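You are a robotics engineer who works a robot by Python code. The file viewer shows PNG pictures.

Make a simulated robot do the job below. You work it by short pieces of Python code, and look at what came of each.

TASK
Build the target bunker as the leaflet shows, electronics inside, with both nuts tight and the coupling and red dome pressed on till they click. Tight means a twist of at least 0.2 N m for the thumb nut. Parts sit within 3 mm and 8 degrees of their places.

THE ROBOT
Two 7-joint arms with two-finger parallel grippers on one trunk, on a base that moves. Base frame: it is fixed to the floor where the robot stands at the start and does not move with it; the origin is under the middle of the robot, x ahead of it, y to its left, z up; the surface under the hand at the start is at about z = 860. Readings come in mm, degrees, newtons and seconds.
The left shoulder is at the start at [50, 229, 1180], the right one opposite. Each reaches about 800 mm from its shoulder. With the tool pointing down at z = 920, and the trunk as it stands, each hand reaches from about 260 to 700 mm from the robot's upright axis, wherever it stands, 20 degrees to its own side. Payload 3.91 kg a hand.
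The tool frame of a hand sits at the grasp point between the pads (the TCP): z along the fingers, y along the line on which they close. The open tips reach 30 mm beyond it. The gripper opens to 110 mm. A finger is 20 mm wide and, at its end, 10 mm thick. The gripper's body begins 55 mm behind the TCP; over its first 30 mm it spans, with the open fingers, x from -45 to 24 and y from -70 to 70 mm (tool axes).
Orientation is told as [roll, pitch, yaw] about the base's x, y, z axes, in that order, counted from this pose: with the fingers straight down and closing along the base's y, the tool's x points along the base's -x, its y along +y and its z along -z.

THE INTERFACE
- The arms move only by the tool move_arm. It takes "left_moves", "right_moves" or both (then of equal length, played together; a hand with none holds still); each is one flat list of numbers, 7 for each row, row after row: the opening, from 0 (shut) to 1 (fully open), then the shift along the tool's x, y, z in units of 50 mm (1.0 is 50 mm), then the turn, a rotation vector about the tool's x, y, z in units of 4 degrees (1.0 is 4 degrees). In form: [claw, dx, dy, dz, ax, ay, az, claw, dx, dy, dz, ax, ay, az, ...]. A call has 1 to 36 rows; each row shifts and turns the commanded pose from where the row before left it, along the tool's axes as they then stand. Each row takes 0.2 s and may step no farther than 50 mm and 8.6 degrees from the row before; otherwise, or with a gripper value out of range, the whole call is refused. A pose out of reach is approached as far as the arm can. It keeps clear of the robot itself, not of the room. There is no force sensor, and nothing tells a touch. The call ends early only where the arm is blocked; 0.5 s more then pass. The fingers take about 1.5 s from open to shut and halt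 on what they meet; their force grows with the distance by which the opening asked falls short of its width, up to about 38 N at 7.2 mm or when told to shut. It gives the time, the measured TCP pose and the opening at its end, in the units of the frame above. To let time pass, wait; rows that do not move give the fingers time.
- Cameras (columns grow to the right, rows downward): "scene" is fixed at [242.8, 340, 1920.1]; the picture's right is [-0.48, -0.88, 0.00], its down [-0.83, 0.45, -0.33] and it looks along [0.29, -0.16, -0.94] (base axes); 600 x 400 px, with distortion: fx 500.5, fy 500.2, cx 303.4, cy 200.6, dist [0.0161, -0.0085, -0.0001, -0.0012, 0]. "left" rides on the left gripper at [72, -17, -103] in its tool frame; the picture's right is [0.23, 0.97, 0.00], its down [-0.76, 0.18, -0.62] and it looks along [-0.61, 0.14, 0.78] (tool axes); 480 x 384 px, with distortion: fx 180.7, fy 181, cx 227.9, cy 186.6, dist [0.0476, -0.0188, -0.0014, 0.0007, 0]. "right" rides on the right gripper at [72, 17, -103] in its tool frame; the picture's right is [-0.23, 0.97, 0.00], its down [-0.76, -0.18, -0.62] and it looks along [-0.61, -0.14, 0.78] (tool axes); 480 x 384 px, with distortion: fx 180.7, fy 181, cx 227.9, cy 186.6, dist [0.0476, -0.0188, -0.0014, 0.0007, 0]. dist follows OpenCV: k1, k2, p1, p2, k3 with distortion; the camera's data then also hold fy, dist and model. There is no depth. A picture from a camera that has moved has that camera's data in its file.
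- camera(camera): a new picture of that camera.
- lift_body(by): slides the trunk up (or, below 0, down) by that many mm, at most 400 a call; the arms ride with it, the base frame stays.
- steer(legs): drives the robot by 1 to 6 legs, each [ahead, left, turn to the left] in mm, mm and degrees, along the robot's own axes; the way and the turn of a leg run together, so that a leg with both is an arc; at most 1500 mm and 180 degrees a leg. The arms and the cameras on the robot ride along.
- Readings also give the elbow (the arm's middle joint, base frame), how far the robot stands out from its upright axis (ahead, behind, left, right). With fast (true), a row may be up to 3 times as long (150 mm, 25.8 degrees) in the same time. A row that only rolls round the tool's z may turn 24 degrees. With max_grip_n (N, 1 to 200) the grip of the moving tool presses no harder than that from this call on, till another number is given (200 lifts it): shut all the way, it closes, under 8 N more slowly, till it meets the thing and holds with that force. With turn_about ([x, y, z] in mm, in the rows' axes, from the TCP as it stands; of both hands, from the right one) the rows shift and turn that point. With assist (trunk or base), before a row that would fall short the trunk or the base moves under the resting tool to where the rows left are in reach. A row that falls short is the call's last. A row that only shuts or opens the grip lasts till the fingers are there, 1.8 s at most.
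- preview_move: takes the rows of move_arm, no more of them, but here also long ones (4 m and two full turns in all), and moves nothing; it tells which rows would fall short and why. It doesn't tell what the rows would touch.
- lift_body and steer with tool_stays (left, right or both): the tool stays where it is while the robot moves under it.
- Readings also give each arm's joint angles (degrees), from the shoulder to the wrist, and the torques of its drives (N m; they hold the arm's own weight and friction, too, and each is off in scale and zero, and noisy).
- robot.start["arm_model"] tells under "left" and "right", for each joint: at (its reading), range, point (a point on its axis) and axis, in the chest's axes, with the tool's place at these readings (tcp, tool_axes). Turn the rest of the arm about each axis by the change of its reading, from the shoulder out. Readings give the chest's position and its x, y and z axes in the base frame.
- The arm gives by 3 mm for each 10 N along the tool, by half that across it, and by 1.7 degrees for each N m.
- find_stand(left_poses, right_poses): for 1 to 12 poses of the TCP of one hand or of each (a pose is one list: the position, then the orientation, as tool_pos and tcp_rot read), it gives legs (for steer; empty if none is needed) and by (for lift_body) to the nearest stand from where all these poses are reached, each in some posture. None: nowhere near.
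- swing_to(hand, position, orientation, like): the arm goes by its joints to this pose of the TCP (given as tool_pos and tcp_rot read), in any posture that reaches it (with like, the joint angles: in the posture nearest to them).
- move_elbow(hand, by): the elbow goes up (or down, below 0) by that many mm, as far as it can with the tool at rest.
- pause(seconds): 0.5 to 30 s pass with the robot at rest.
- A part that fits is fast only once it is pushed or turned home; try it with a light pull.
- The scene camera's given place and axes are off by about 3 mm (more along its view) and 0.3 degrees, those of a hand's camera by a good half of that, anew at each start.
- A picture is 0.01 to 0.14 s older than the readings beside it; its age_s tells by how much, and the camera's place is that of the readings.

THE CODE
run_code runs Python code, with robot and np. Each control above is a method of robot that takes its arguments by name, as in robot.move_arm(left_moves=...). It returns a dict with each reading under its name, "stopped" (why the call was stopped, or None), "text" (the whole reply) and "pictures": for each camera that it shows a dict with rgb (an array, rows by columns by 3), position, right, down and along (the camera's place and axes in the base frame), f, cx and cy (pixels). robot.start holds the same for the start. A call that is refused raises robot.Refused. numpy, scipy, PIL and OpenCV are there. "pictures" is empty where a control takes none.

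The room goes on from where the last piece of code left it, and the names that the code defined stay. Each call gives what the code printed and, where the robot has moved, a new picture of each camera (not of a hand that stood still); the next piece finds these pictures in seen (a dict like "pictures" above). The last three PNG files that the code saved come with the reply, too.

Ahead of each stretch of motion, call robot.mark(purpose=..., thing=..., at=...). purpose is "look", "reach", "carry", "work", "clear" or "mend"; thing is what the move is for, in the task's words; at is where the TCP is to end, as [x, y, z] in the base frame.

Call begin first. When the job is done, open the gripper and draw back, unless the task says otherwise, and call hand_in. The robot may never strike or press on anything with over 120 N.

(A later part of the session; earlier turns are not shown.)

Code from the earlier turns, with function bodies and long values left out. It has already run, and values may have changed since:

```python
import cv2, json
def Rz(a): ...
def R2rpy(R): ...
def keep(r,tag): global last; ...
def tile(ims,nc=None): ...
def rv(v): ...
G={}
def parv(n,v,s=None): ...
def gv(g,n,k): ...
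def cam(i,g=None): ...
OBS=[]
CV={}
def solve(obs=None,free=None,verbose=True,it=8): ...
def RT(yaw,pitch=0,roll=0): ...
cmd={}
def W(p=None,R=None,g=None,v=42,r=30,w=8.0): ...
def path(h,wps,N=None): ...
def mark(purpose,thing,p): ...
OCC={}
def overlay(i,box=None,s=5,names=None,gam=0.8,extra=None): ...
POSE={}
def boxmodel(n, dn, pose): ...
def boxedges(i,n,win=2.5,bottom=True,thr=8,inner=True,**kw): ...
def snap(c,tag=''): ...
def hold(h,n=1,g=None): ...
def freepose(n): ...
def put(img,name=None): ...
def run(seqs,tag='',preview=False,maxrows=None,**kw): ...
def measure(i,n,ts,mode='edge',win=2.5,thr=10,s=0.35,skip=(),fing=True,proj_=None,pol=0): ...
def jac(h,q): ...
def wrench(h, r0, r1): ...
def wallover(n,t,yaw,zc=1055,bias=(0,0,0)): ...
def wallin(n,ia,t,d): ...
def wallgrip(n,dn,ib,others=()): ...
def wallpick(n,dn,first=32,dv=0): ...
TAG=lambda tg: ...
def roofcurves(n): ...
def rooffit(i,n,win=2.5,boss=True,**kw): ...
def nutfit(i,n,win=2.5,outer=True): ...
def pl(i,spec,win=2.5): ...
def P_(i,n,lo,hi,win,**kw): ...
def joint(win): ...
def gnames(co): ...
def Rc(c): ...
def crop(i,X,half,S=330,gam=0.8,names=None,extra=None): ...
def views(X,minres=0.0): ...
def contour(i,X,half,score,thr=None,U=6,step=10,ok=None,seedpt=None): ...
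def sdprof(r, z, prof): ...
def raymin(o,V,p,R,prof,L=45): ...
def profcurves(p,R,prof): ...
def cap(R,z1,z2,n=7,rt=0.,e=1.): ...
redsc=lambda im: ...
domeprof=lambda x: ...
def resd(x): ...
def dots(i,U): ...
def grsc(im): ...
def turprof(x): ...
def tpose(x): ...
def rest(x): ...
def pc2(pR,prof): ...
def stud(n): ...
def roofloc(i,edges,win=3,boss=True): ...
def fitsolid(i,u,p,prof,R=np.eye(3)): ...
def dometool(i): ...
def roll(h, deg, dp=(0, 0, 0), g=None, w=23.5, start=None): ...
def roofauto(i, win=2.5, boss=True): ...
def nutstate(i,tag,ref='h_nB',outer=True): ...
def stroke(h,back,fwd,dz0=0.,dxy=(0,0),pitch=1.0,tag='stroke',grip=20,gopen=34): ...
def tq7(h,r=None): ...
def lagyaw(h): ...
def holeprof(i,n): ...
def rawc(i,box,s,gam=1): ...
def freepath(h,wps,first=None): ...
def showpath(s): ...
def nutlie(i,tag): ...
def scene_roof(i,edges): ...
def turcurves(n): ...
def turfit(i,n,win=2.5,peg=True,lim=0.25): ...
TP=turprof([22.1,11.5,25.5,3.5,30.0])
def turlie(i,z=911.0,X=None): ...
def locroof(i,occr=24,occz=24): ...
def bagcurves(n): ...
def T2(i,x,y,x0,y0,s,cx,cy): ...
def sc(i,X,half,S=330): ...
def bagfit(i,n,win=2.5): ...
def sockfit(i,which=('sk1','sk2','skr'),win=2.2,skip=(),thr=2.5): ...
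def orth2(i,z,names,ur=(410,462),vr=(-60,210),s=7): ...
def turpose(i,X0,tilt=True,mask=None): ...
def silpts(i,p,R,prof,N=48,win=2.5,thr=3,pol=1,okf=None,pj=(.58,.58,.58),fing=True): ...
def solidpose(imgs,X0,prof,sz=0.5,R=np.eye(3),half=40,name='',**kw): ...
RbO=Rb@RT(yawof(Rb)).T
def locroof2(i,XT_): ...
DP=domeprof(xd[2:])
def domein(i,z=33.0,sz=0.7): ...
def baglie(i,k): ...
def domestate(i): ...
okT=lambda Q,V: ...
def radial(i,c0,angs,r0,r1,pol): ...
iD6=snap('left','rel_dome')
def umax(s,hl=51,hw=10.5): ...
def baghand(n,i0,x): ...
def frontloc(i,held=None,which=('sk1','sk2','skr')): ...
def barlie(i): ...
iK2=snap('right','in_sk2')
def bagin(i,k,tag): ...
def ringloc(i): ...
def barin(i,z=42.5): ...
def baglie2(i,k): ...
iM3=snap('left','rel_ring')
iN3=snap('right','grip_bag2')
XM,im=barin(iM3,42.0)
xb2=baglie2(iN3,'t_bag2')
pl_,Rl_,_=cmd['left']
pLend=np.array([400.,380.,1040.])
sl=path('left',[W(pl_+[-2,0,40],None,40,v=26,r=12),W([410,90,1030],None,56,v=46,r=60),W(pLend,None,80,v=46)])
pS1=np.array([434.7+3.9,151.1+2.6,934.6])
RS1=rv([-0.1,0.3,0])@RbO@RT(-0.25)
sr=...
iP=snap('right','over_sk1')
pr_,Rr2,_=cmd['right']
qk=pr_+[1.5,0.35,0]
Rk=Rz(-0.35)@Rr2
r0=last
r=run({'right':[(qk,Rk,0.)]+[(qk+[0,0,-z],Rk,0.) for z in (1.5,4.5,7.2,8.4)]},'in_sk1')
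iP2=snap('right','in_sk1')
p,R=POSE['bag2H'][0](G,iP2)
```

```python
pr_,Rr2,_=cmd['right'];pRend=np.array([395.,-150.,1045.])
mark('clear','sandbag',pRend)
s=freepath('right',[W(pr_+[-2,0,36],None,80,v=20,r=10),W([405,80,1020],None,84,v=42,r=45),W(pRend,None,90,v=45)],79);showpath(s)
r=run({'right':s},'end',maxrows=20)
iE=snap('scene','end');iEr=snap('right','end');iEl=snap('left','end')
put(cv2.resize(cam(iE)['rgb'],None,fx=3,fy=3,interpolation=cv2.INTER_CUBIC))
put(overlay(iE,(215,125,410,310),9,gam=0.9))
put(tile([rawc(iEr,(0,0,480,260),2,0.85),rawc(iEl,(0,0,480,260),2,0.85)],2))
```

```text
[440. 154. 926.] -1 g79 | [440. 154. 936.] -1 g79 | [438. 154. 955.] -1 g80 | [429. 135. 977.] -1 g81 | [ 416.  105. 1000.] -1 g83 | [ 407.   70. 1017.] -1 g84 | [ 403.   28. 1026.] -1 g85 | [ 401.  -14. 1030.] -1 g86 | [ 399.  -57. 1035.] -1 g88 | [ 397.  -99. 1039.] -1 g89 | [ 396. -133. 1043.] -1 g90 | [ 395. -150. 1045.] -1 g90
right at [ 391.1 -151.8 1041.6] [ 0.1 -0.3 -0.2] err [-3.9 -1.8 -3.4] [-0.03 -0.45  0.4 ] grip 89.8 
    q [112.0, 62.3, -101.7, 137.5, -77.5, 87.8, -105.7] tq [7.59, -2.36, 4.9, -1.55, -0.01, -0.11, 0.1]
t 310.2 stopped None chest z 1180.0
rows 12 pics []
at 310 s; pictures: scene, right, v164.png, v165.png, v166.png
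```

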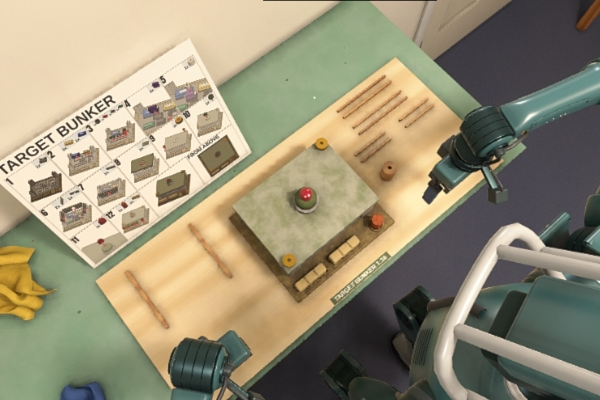

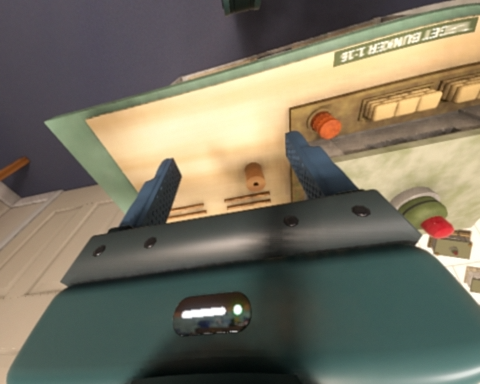

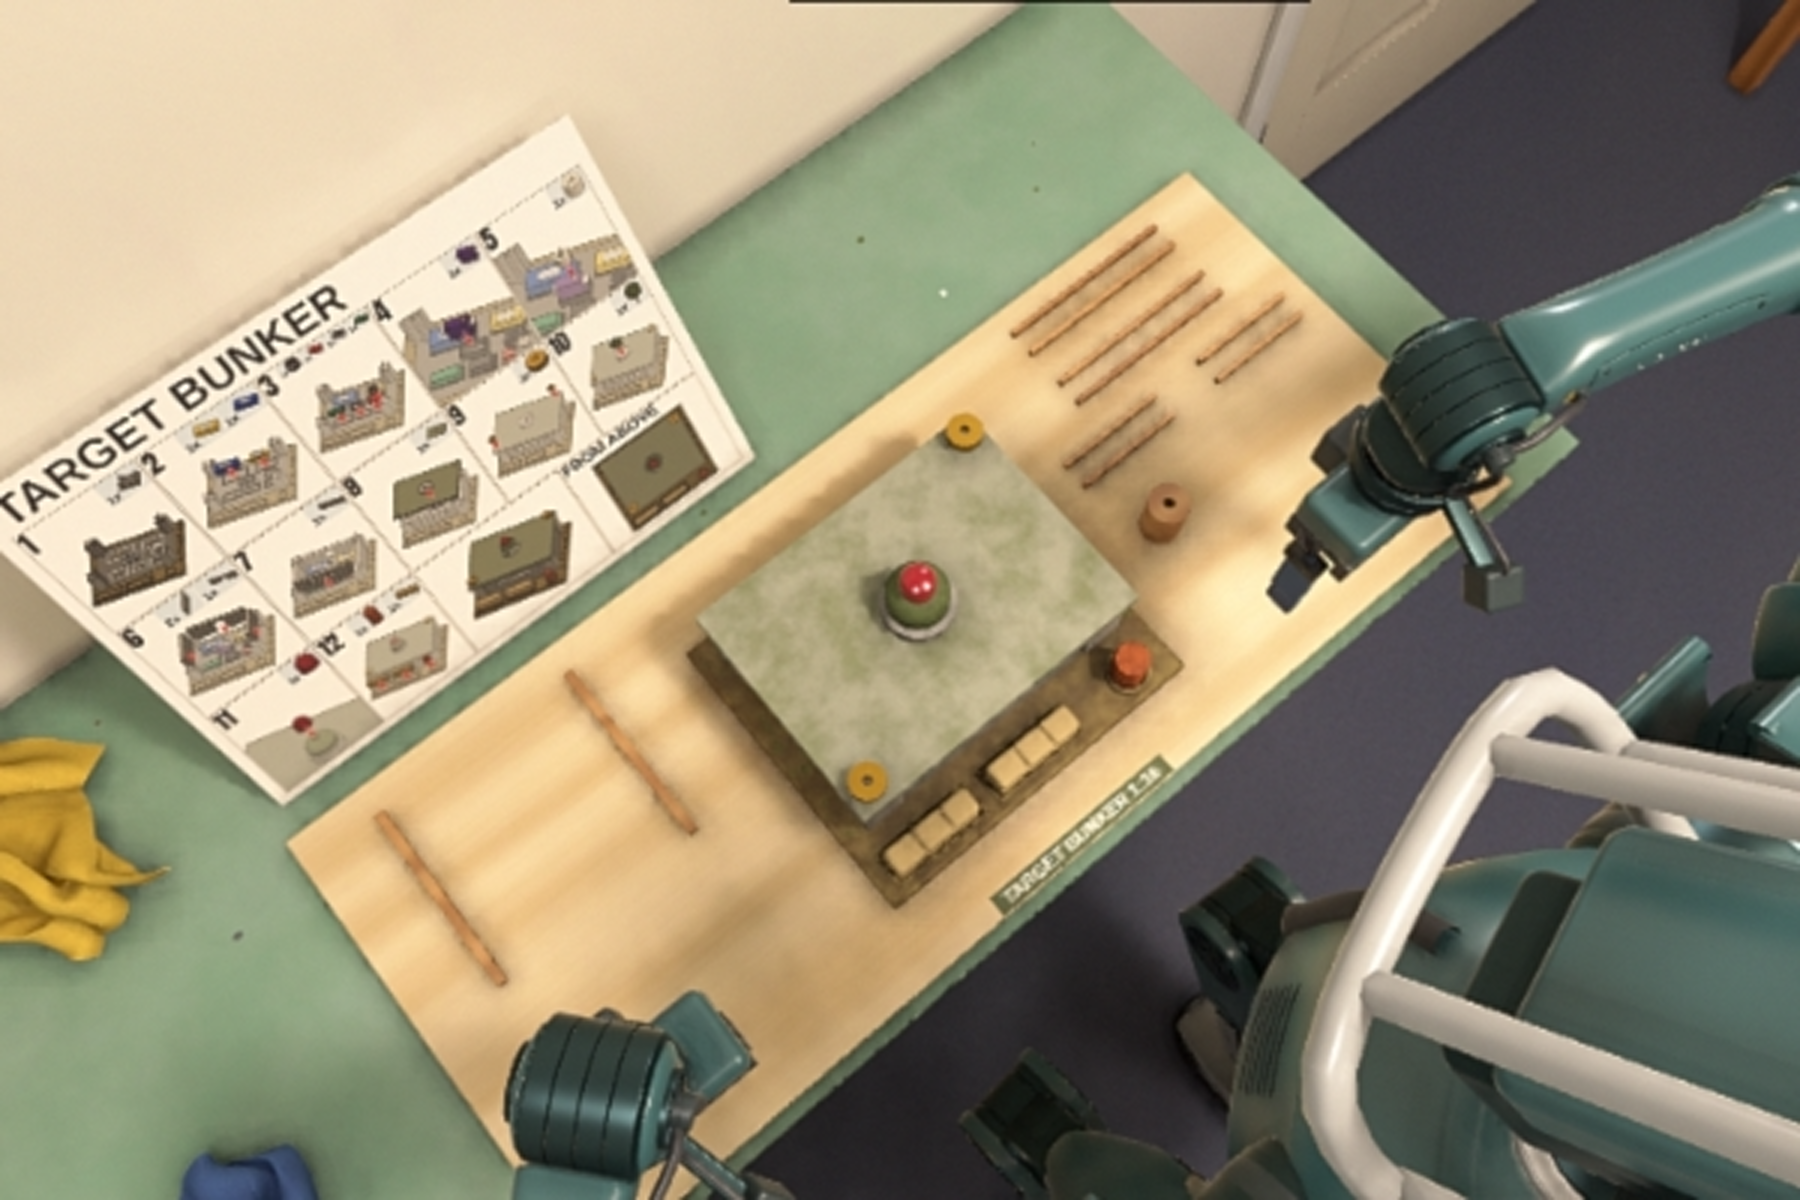

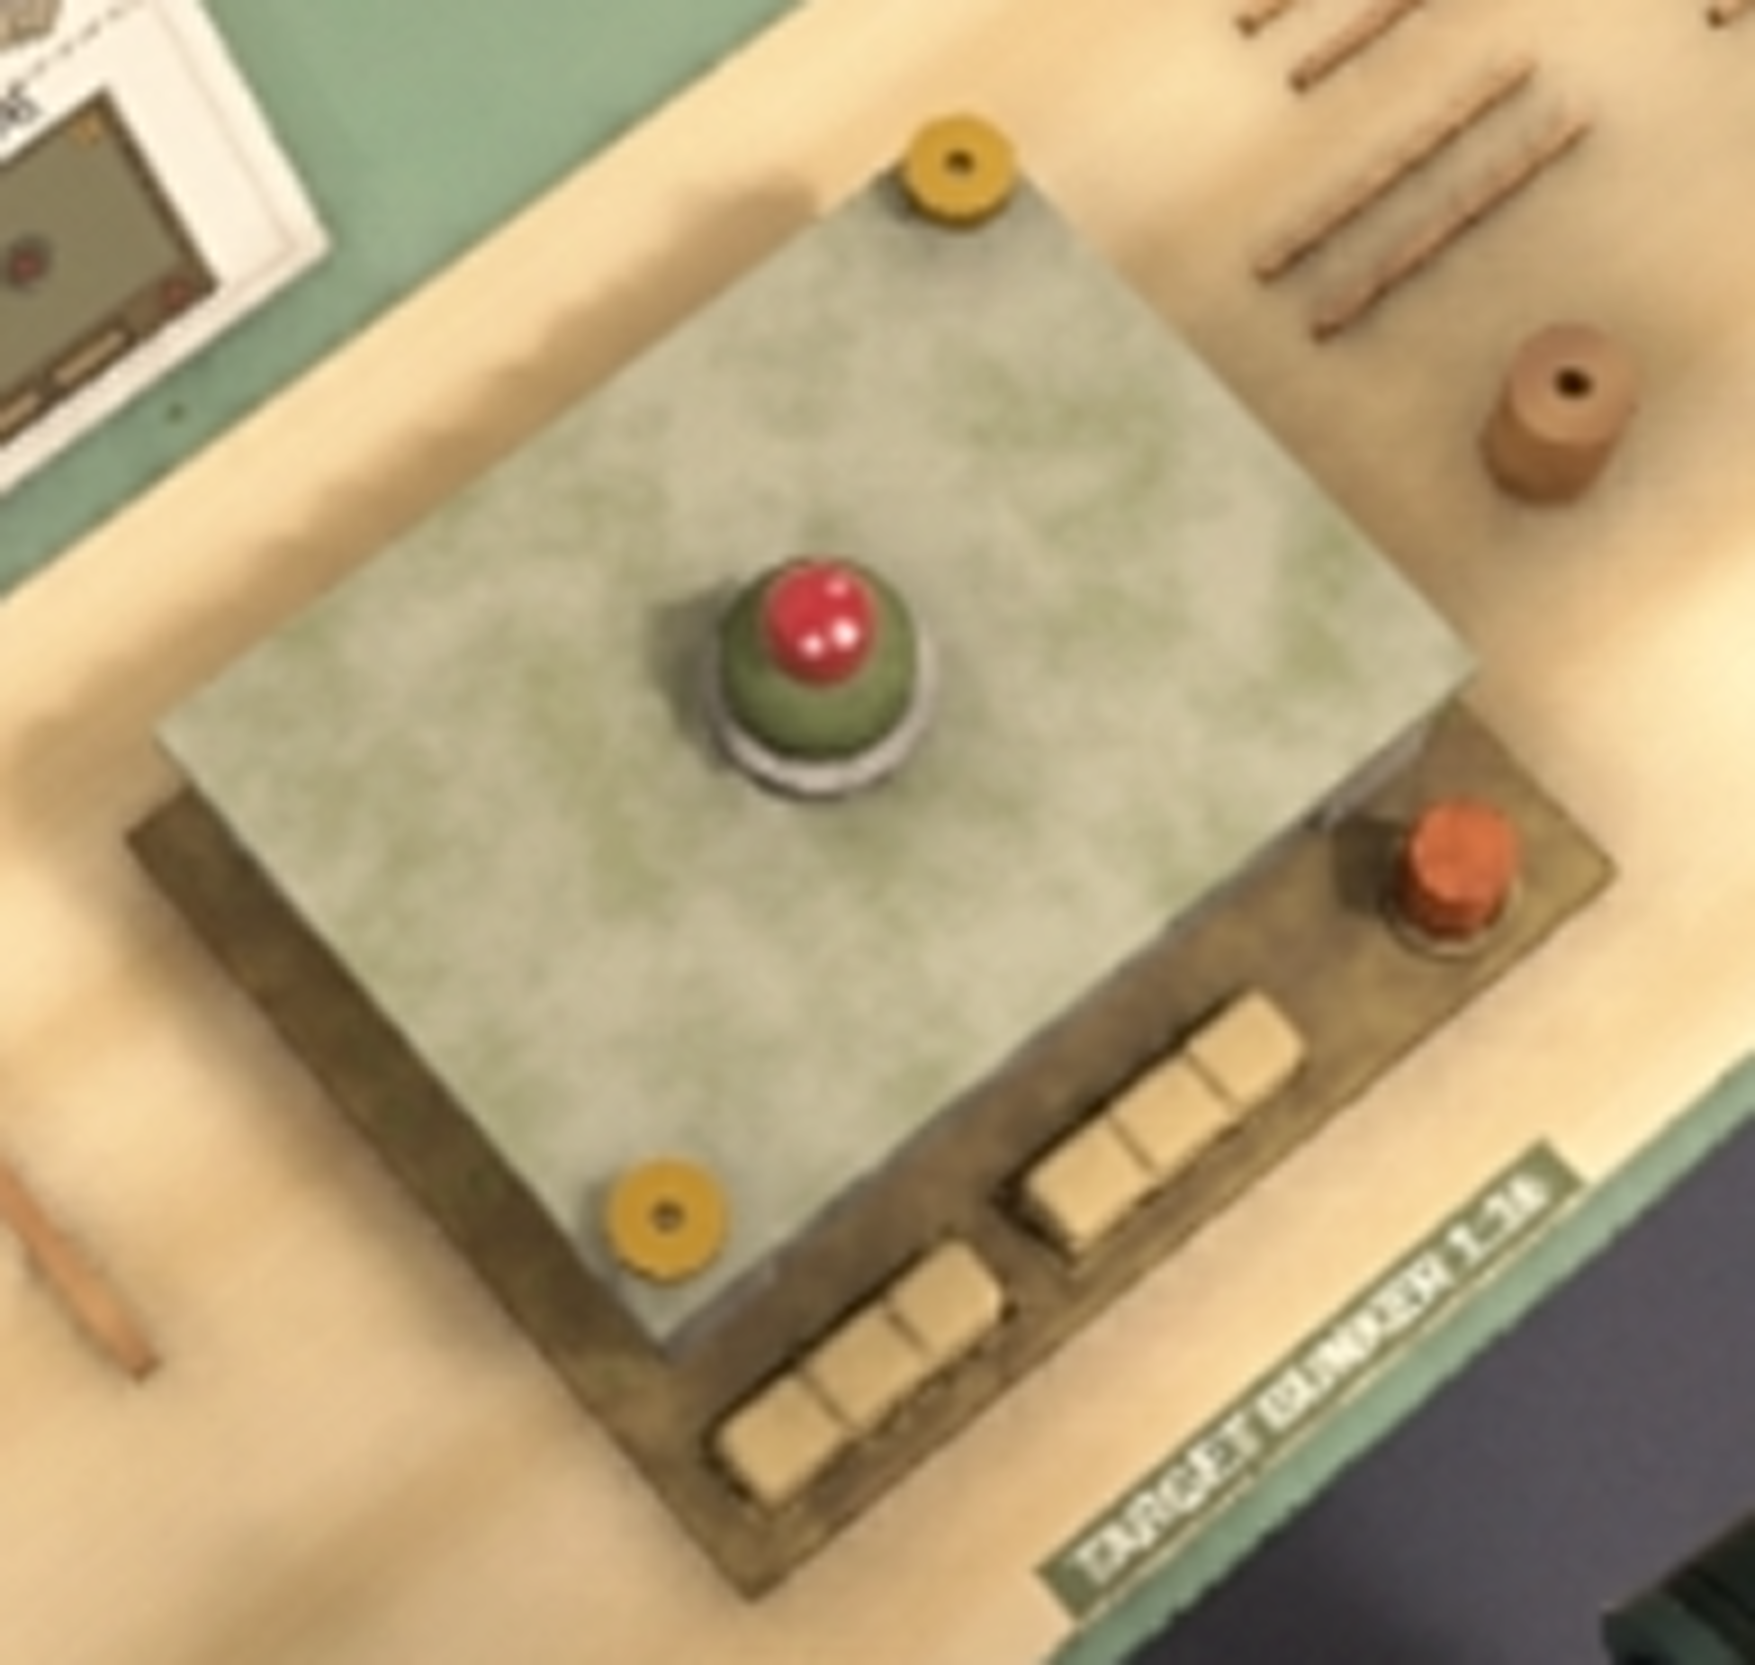

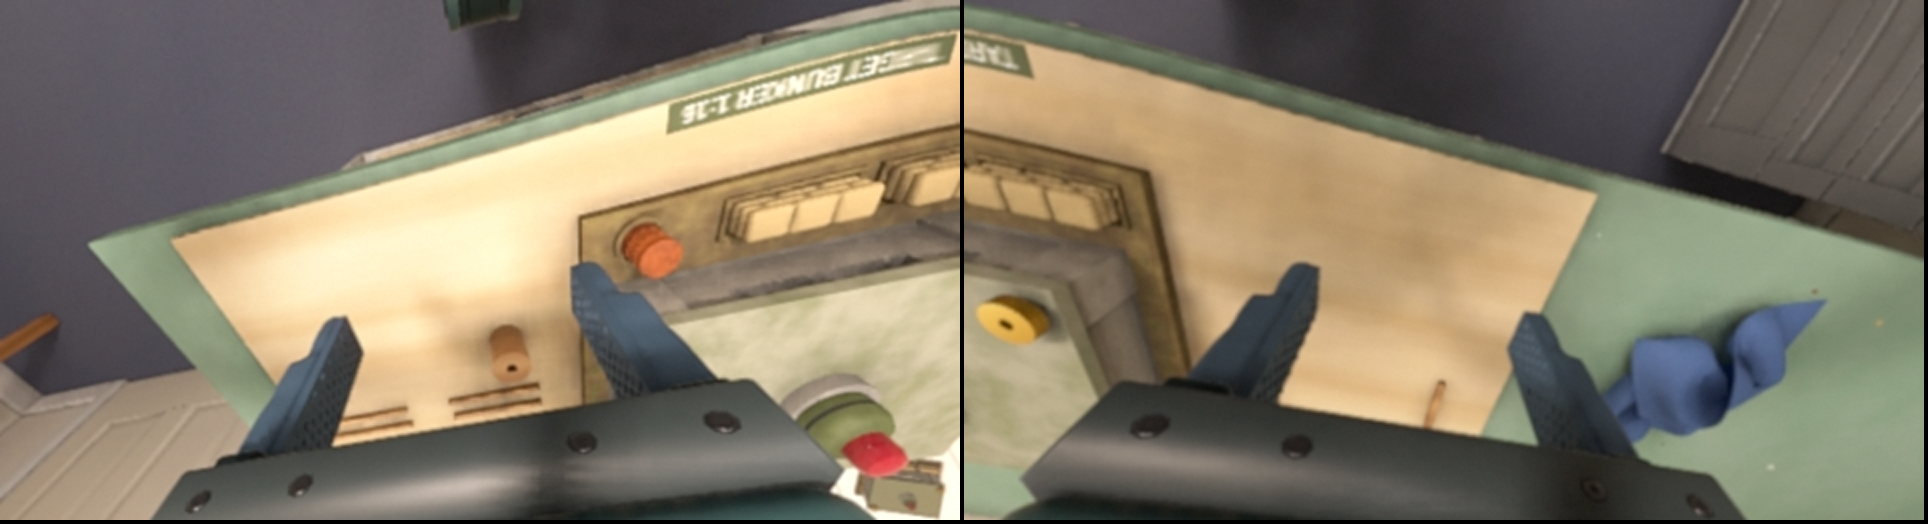

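```python
OCC['bag2_in']=([434.8,151.3,895.6],0,[10,36,12.3],167,10**6)
def bagfinal(k,imgs,me):
    n='bagF'+k;parv('z_'+n+'_',[G[k+'0'],G[k+'1'],883.4,0,0,-0.25],[2,2,1.5,0.5,1,1.5]);boxmodel(n,'d_bag',freepose('z_'+n+'_'));bagcurves(n);keepo=OCC.pop(me)
    for rep in range(3):
        for i in imgs:
            boxedges(i,n,2,bottom=False,thr=4,inner=False)
            for j in (0,1): measure(i,f'{n}S{j}',np.linspace(.25,.75,5),'line',2,4,skip=(n,),s=0.3)
        solve(obs=[o for o in OBS if o['n'].startswith(n)],free=['z_'+n+'_'],verbose=False)
    OCC[me]=keepo;print(k,np.round(gv(G,'z_'+n+'_',6),1).tolist(),'socket',gv(G,k,2).round(1))
bagfinal('k_2',[iE,iEr,iM3],'bag1_in');bagfinal('k_1',[iE,iEr,iEl],'bag2_in')
BP=[[G['d_bar0'],0],[G['d_bar0'],G['d_bar1']]]
x,i1=solidpose([iEr,iP2,iE],[435.5,-30.5,883.4],BP,sz=3,half=34,name='barrel',pol=1,pj=(-.6,.75,.25),thr=2);print('ring',gv(G,'k_r',2))
ex=profcurves(np.array([551.3,67.3,968]),np.eye(3),[TP[0],TP[1]])+profcurves(np.array([551.2,67.3,992.4]),np.eye(3),DP[:2]+DP[4:5])
i2=[crop(i,[551,67,985],42,S=600,extra=ex) for i in (iEr,iE)]
nA=profcurves(np.array([477.3,171.6,954.4]),np.eye(3),[[13,13.2],[3.1,13.2]]);nB=profcurves(np.array([625.1,-37.7,954.4]),np.eye(3),[[13,13.2],[3.1,13.2]])
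i3=[crop(iD6,[477.3,171.6,962],22,S=600,extra=nA),crop(iD6,[625.1,-37.7,962],22,S=600,extra=nB),crop(iEl,[477.3,171.6,962],22,S=600,extra=nA)]
put(tile([x for x in i1[:1]+i2+i3 if x is not None],3))
put(tile([rawc(0,(0,0,600,400),1.6),rawc(iE,(0,0,600,400),1.6)],2))
```

```text
k_2 [433.8, 60.6, 884.4, -0.1, -0.7, -2.2] socket [434.8  61. ]
k_1 [434.2, 151.3, 882.8, -0.0, -0.2, 0.4] socket [434.5 151.2]
barrel [435.37 -30.58 884.54] med 0.72 [48, 33, 44]
ring [434.91837112 -30.82881111]
at 310 s; pictures: v167.png, v168.png
```

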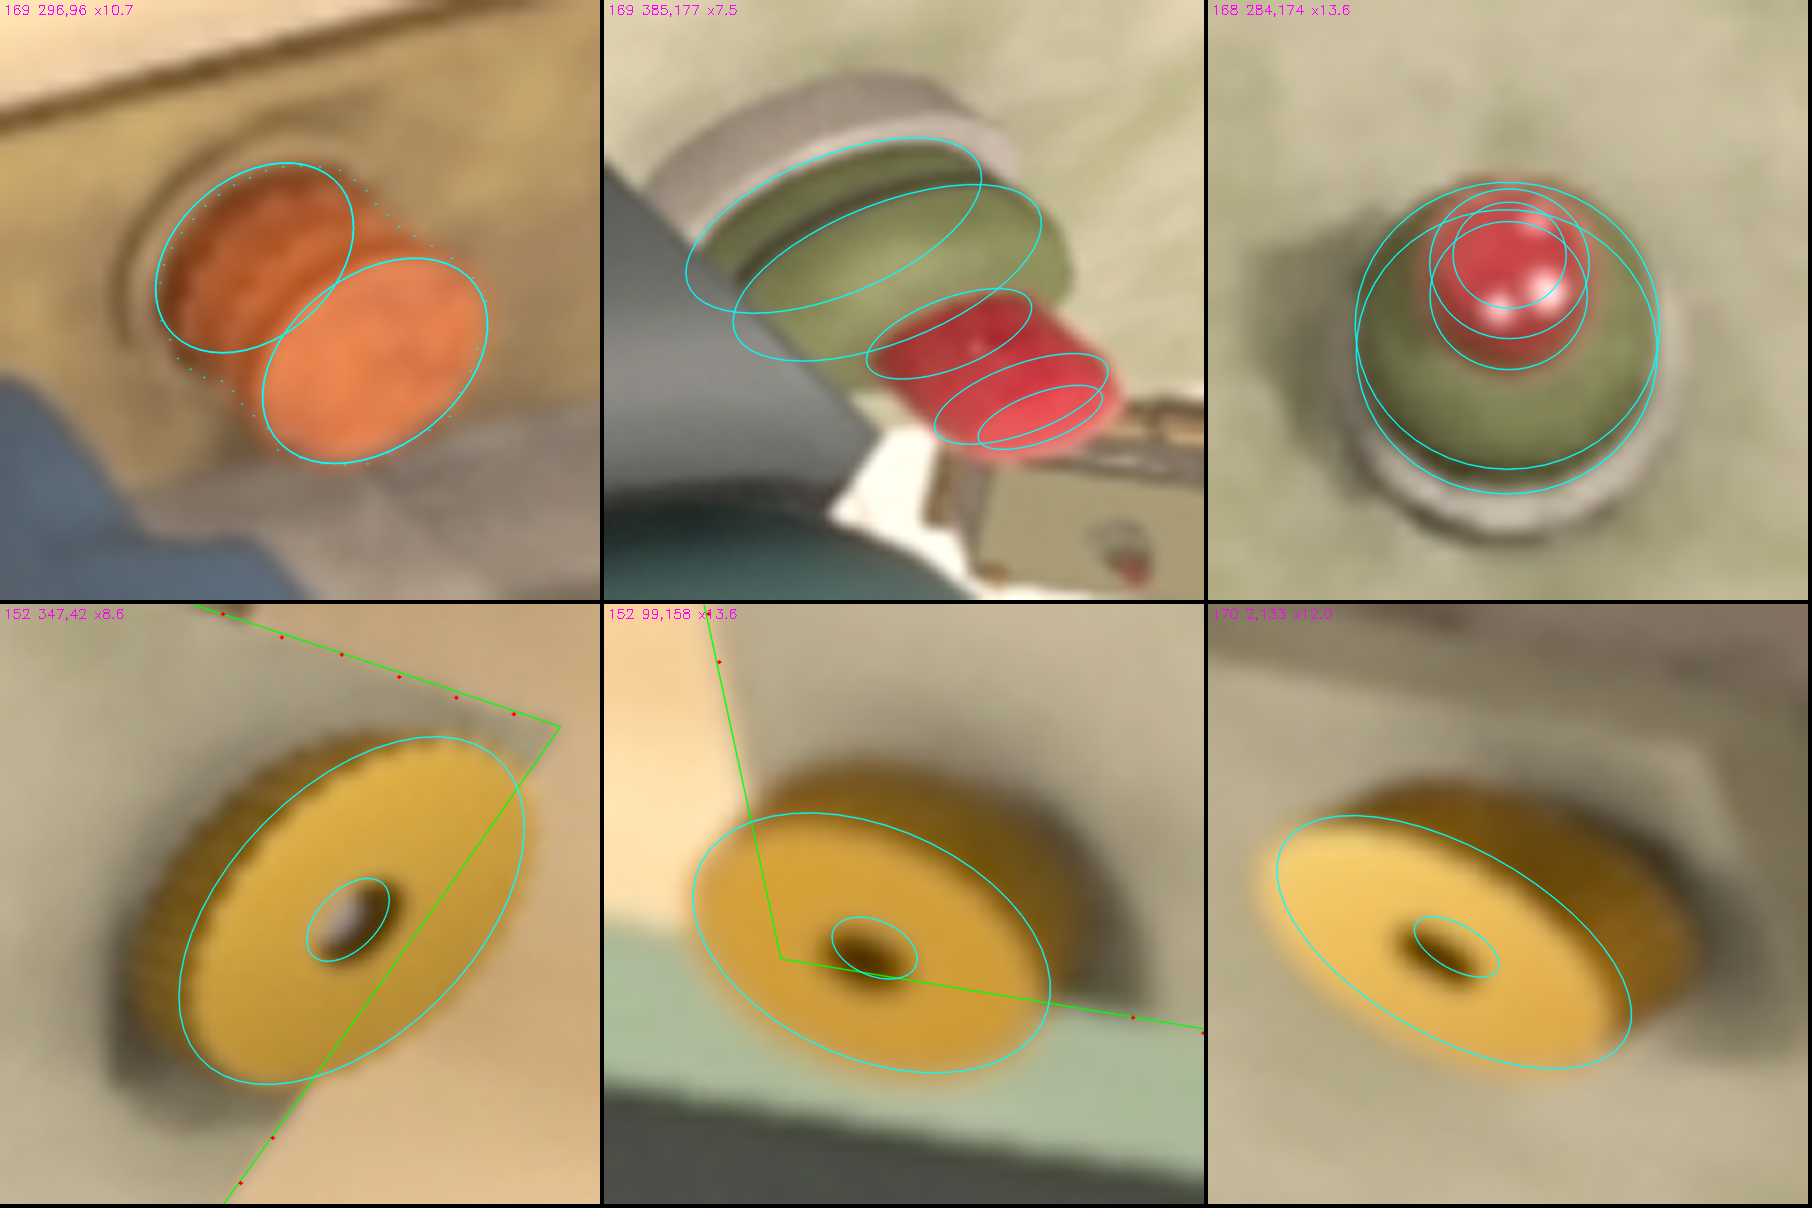

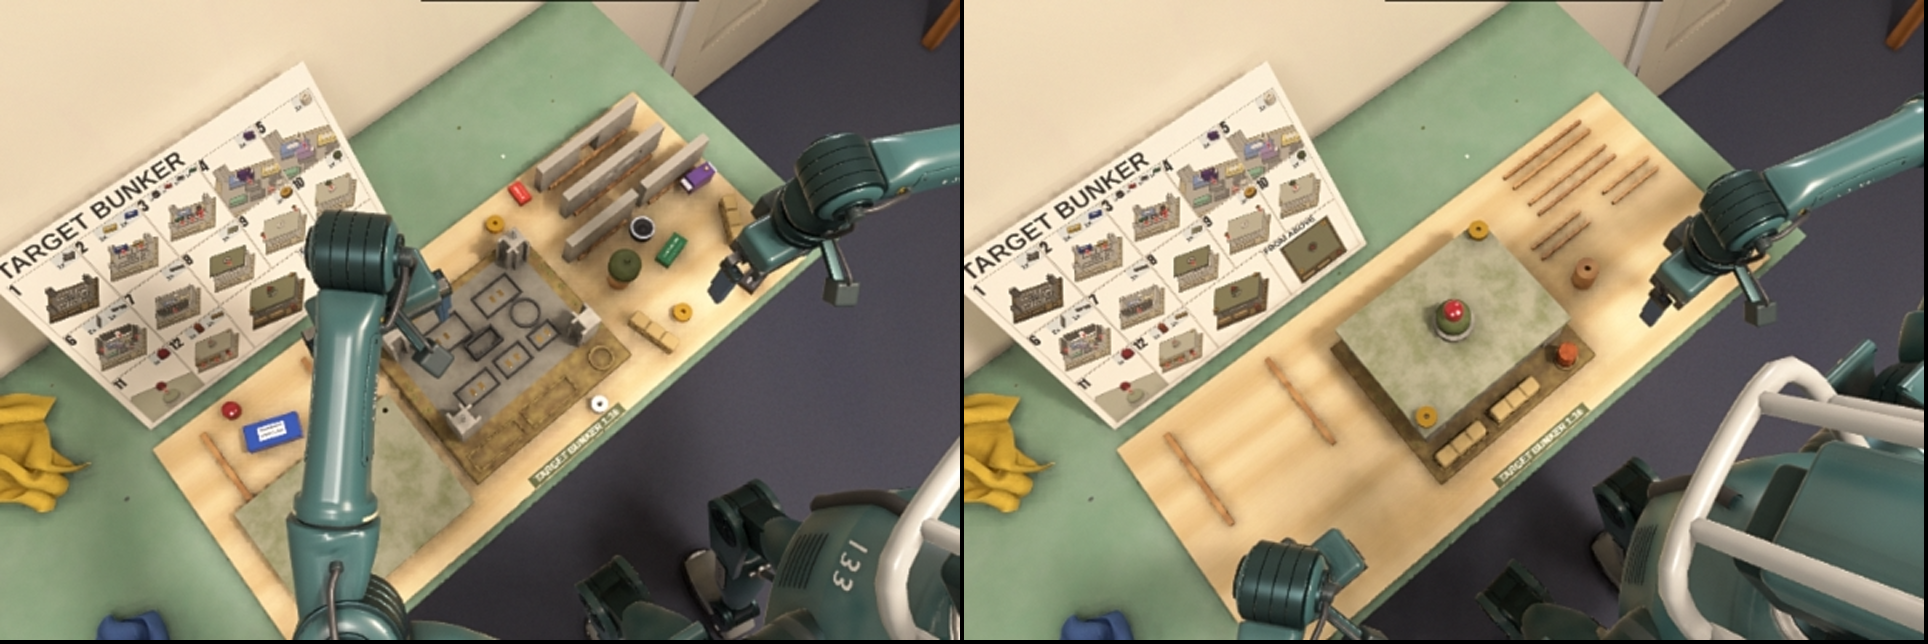

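Request:
hand_in()

```text
Handed in.
```

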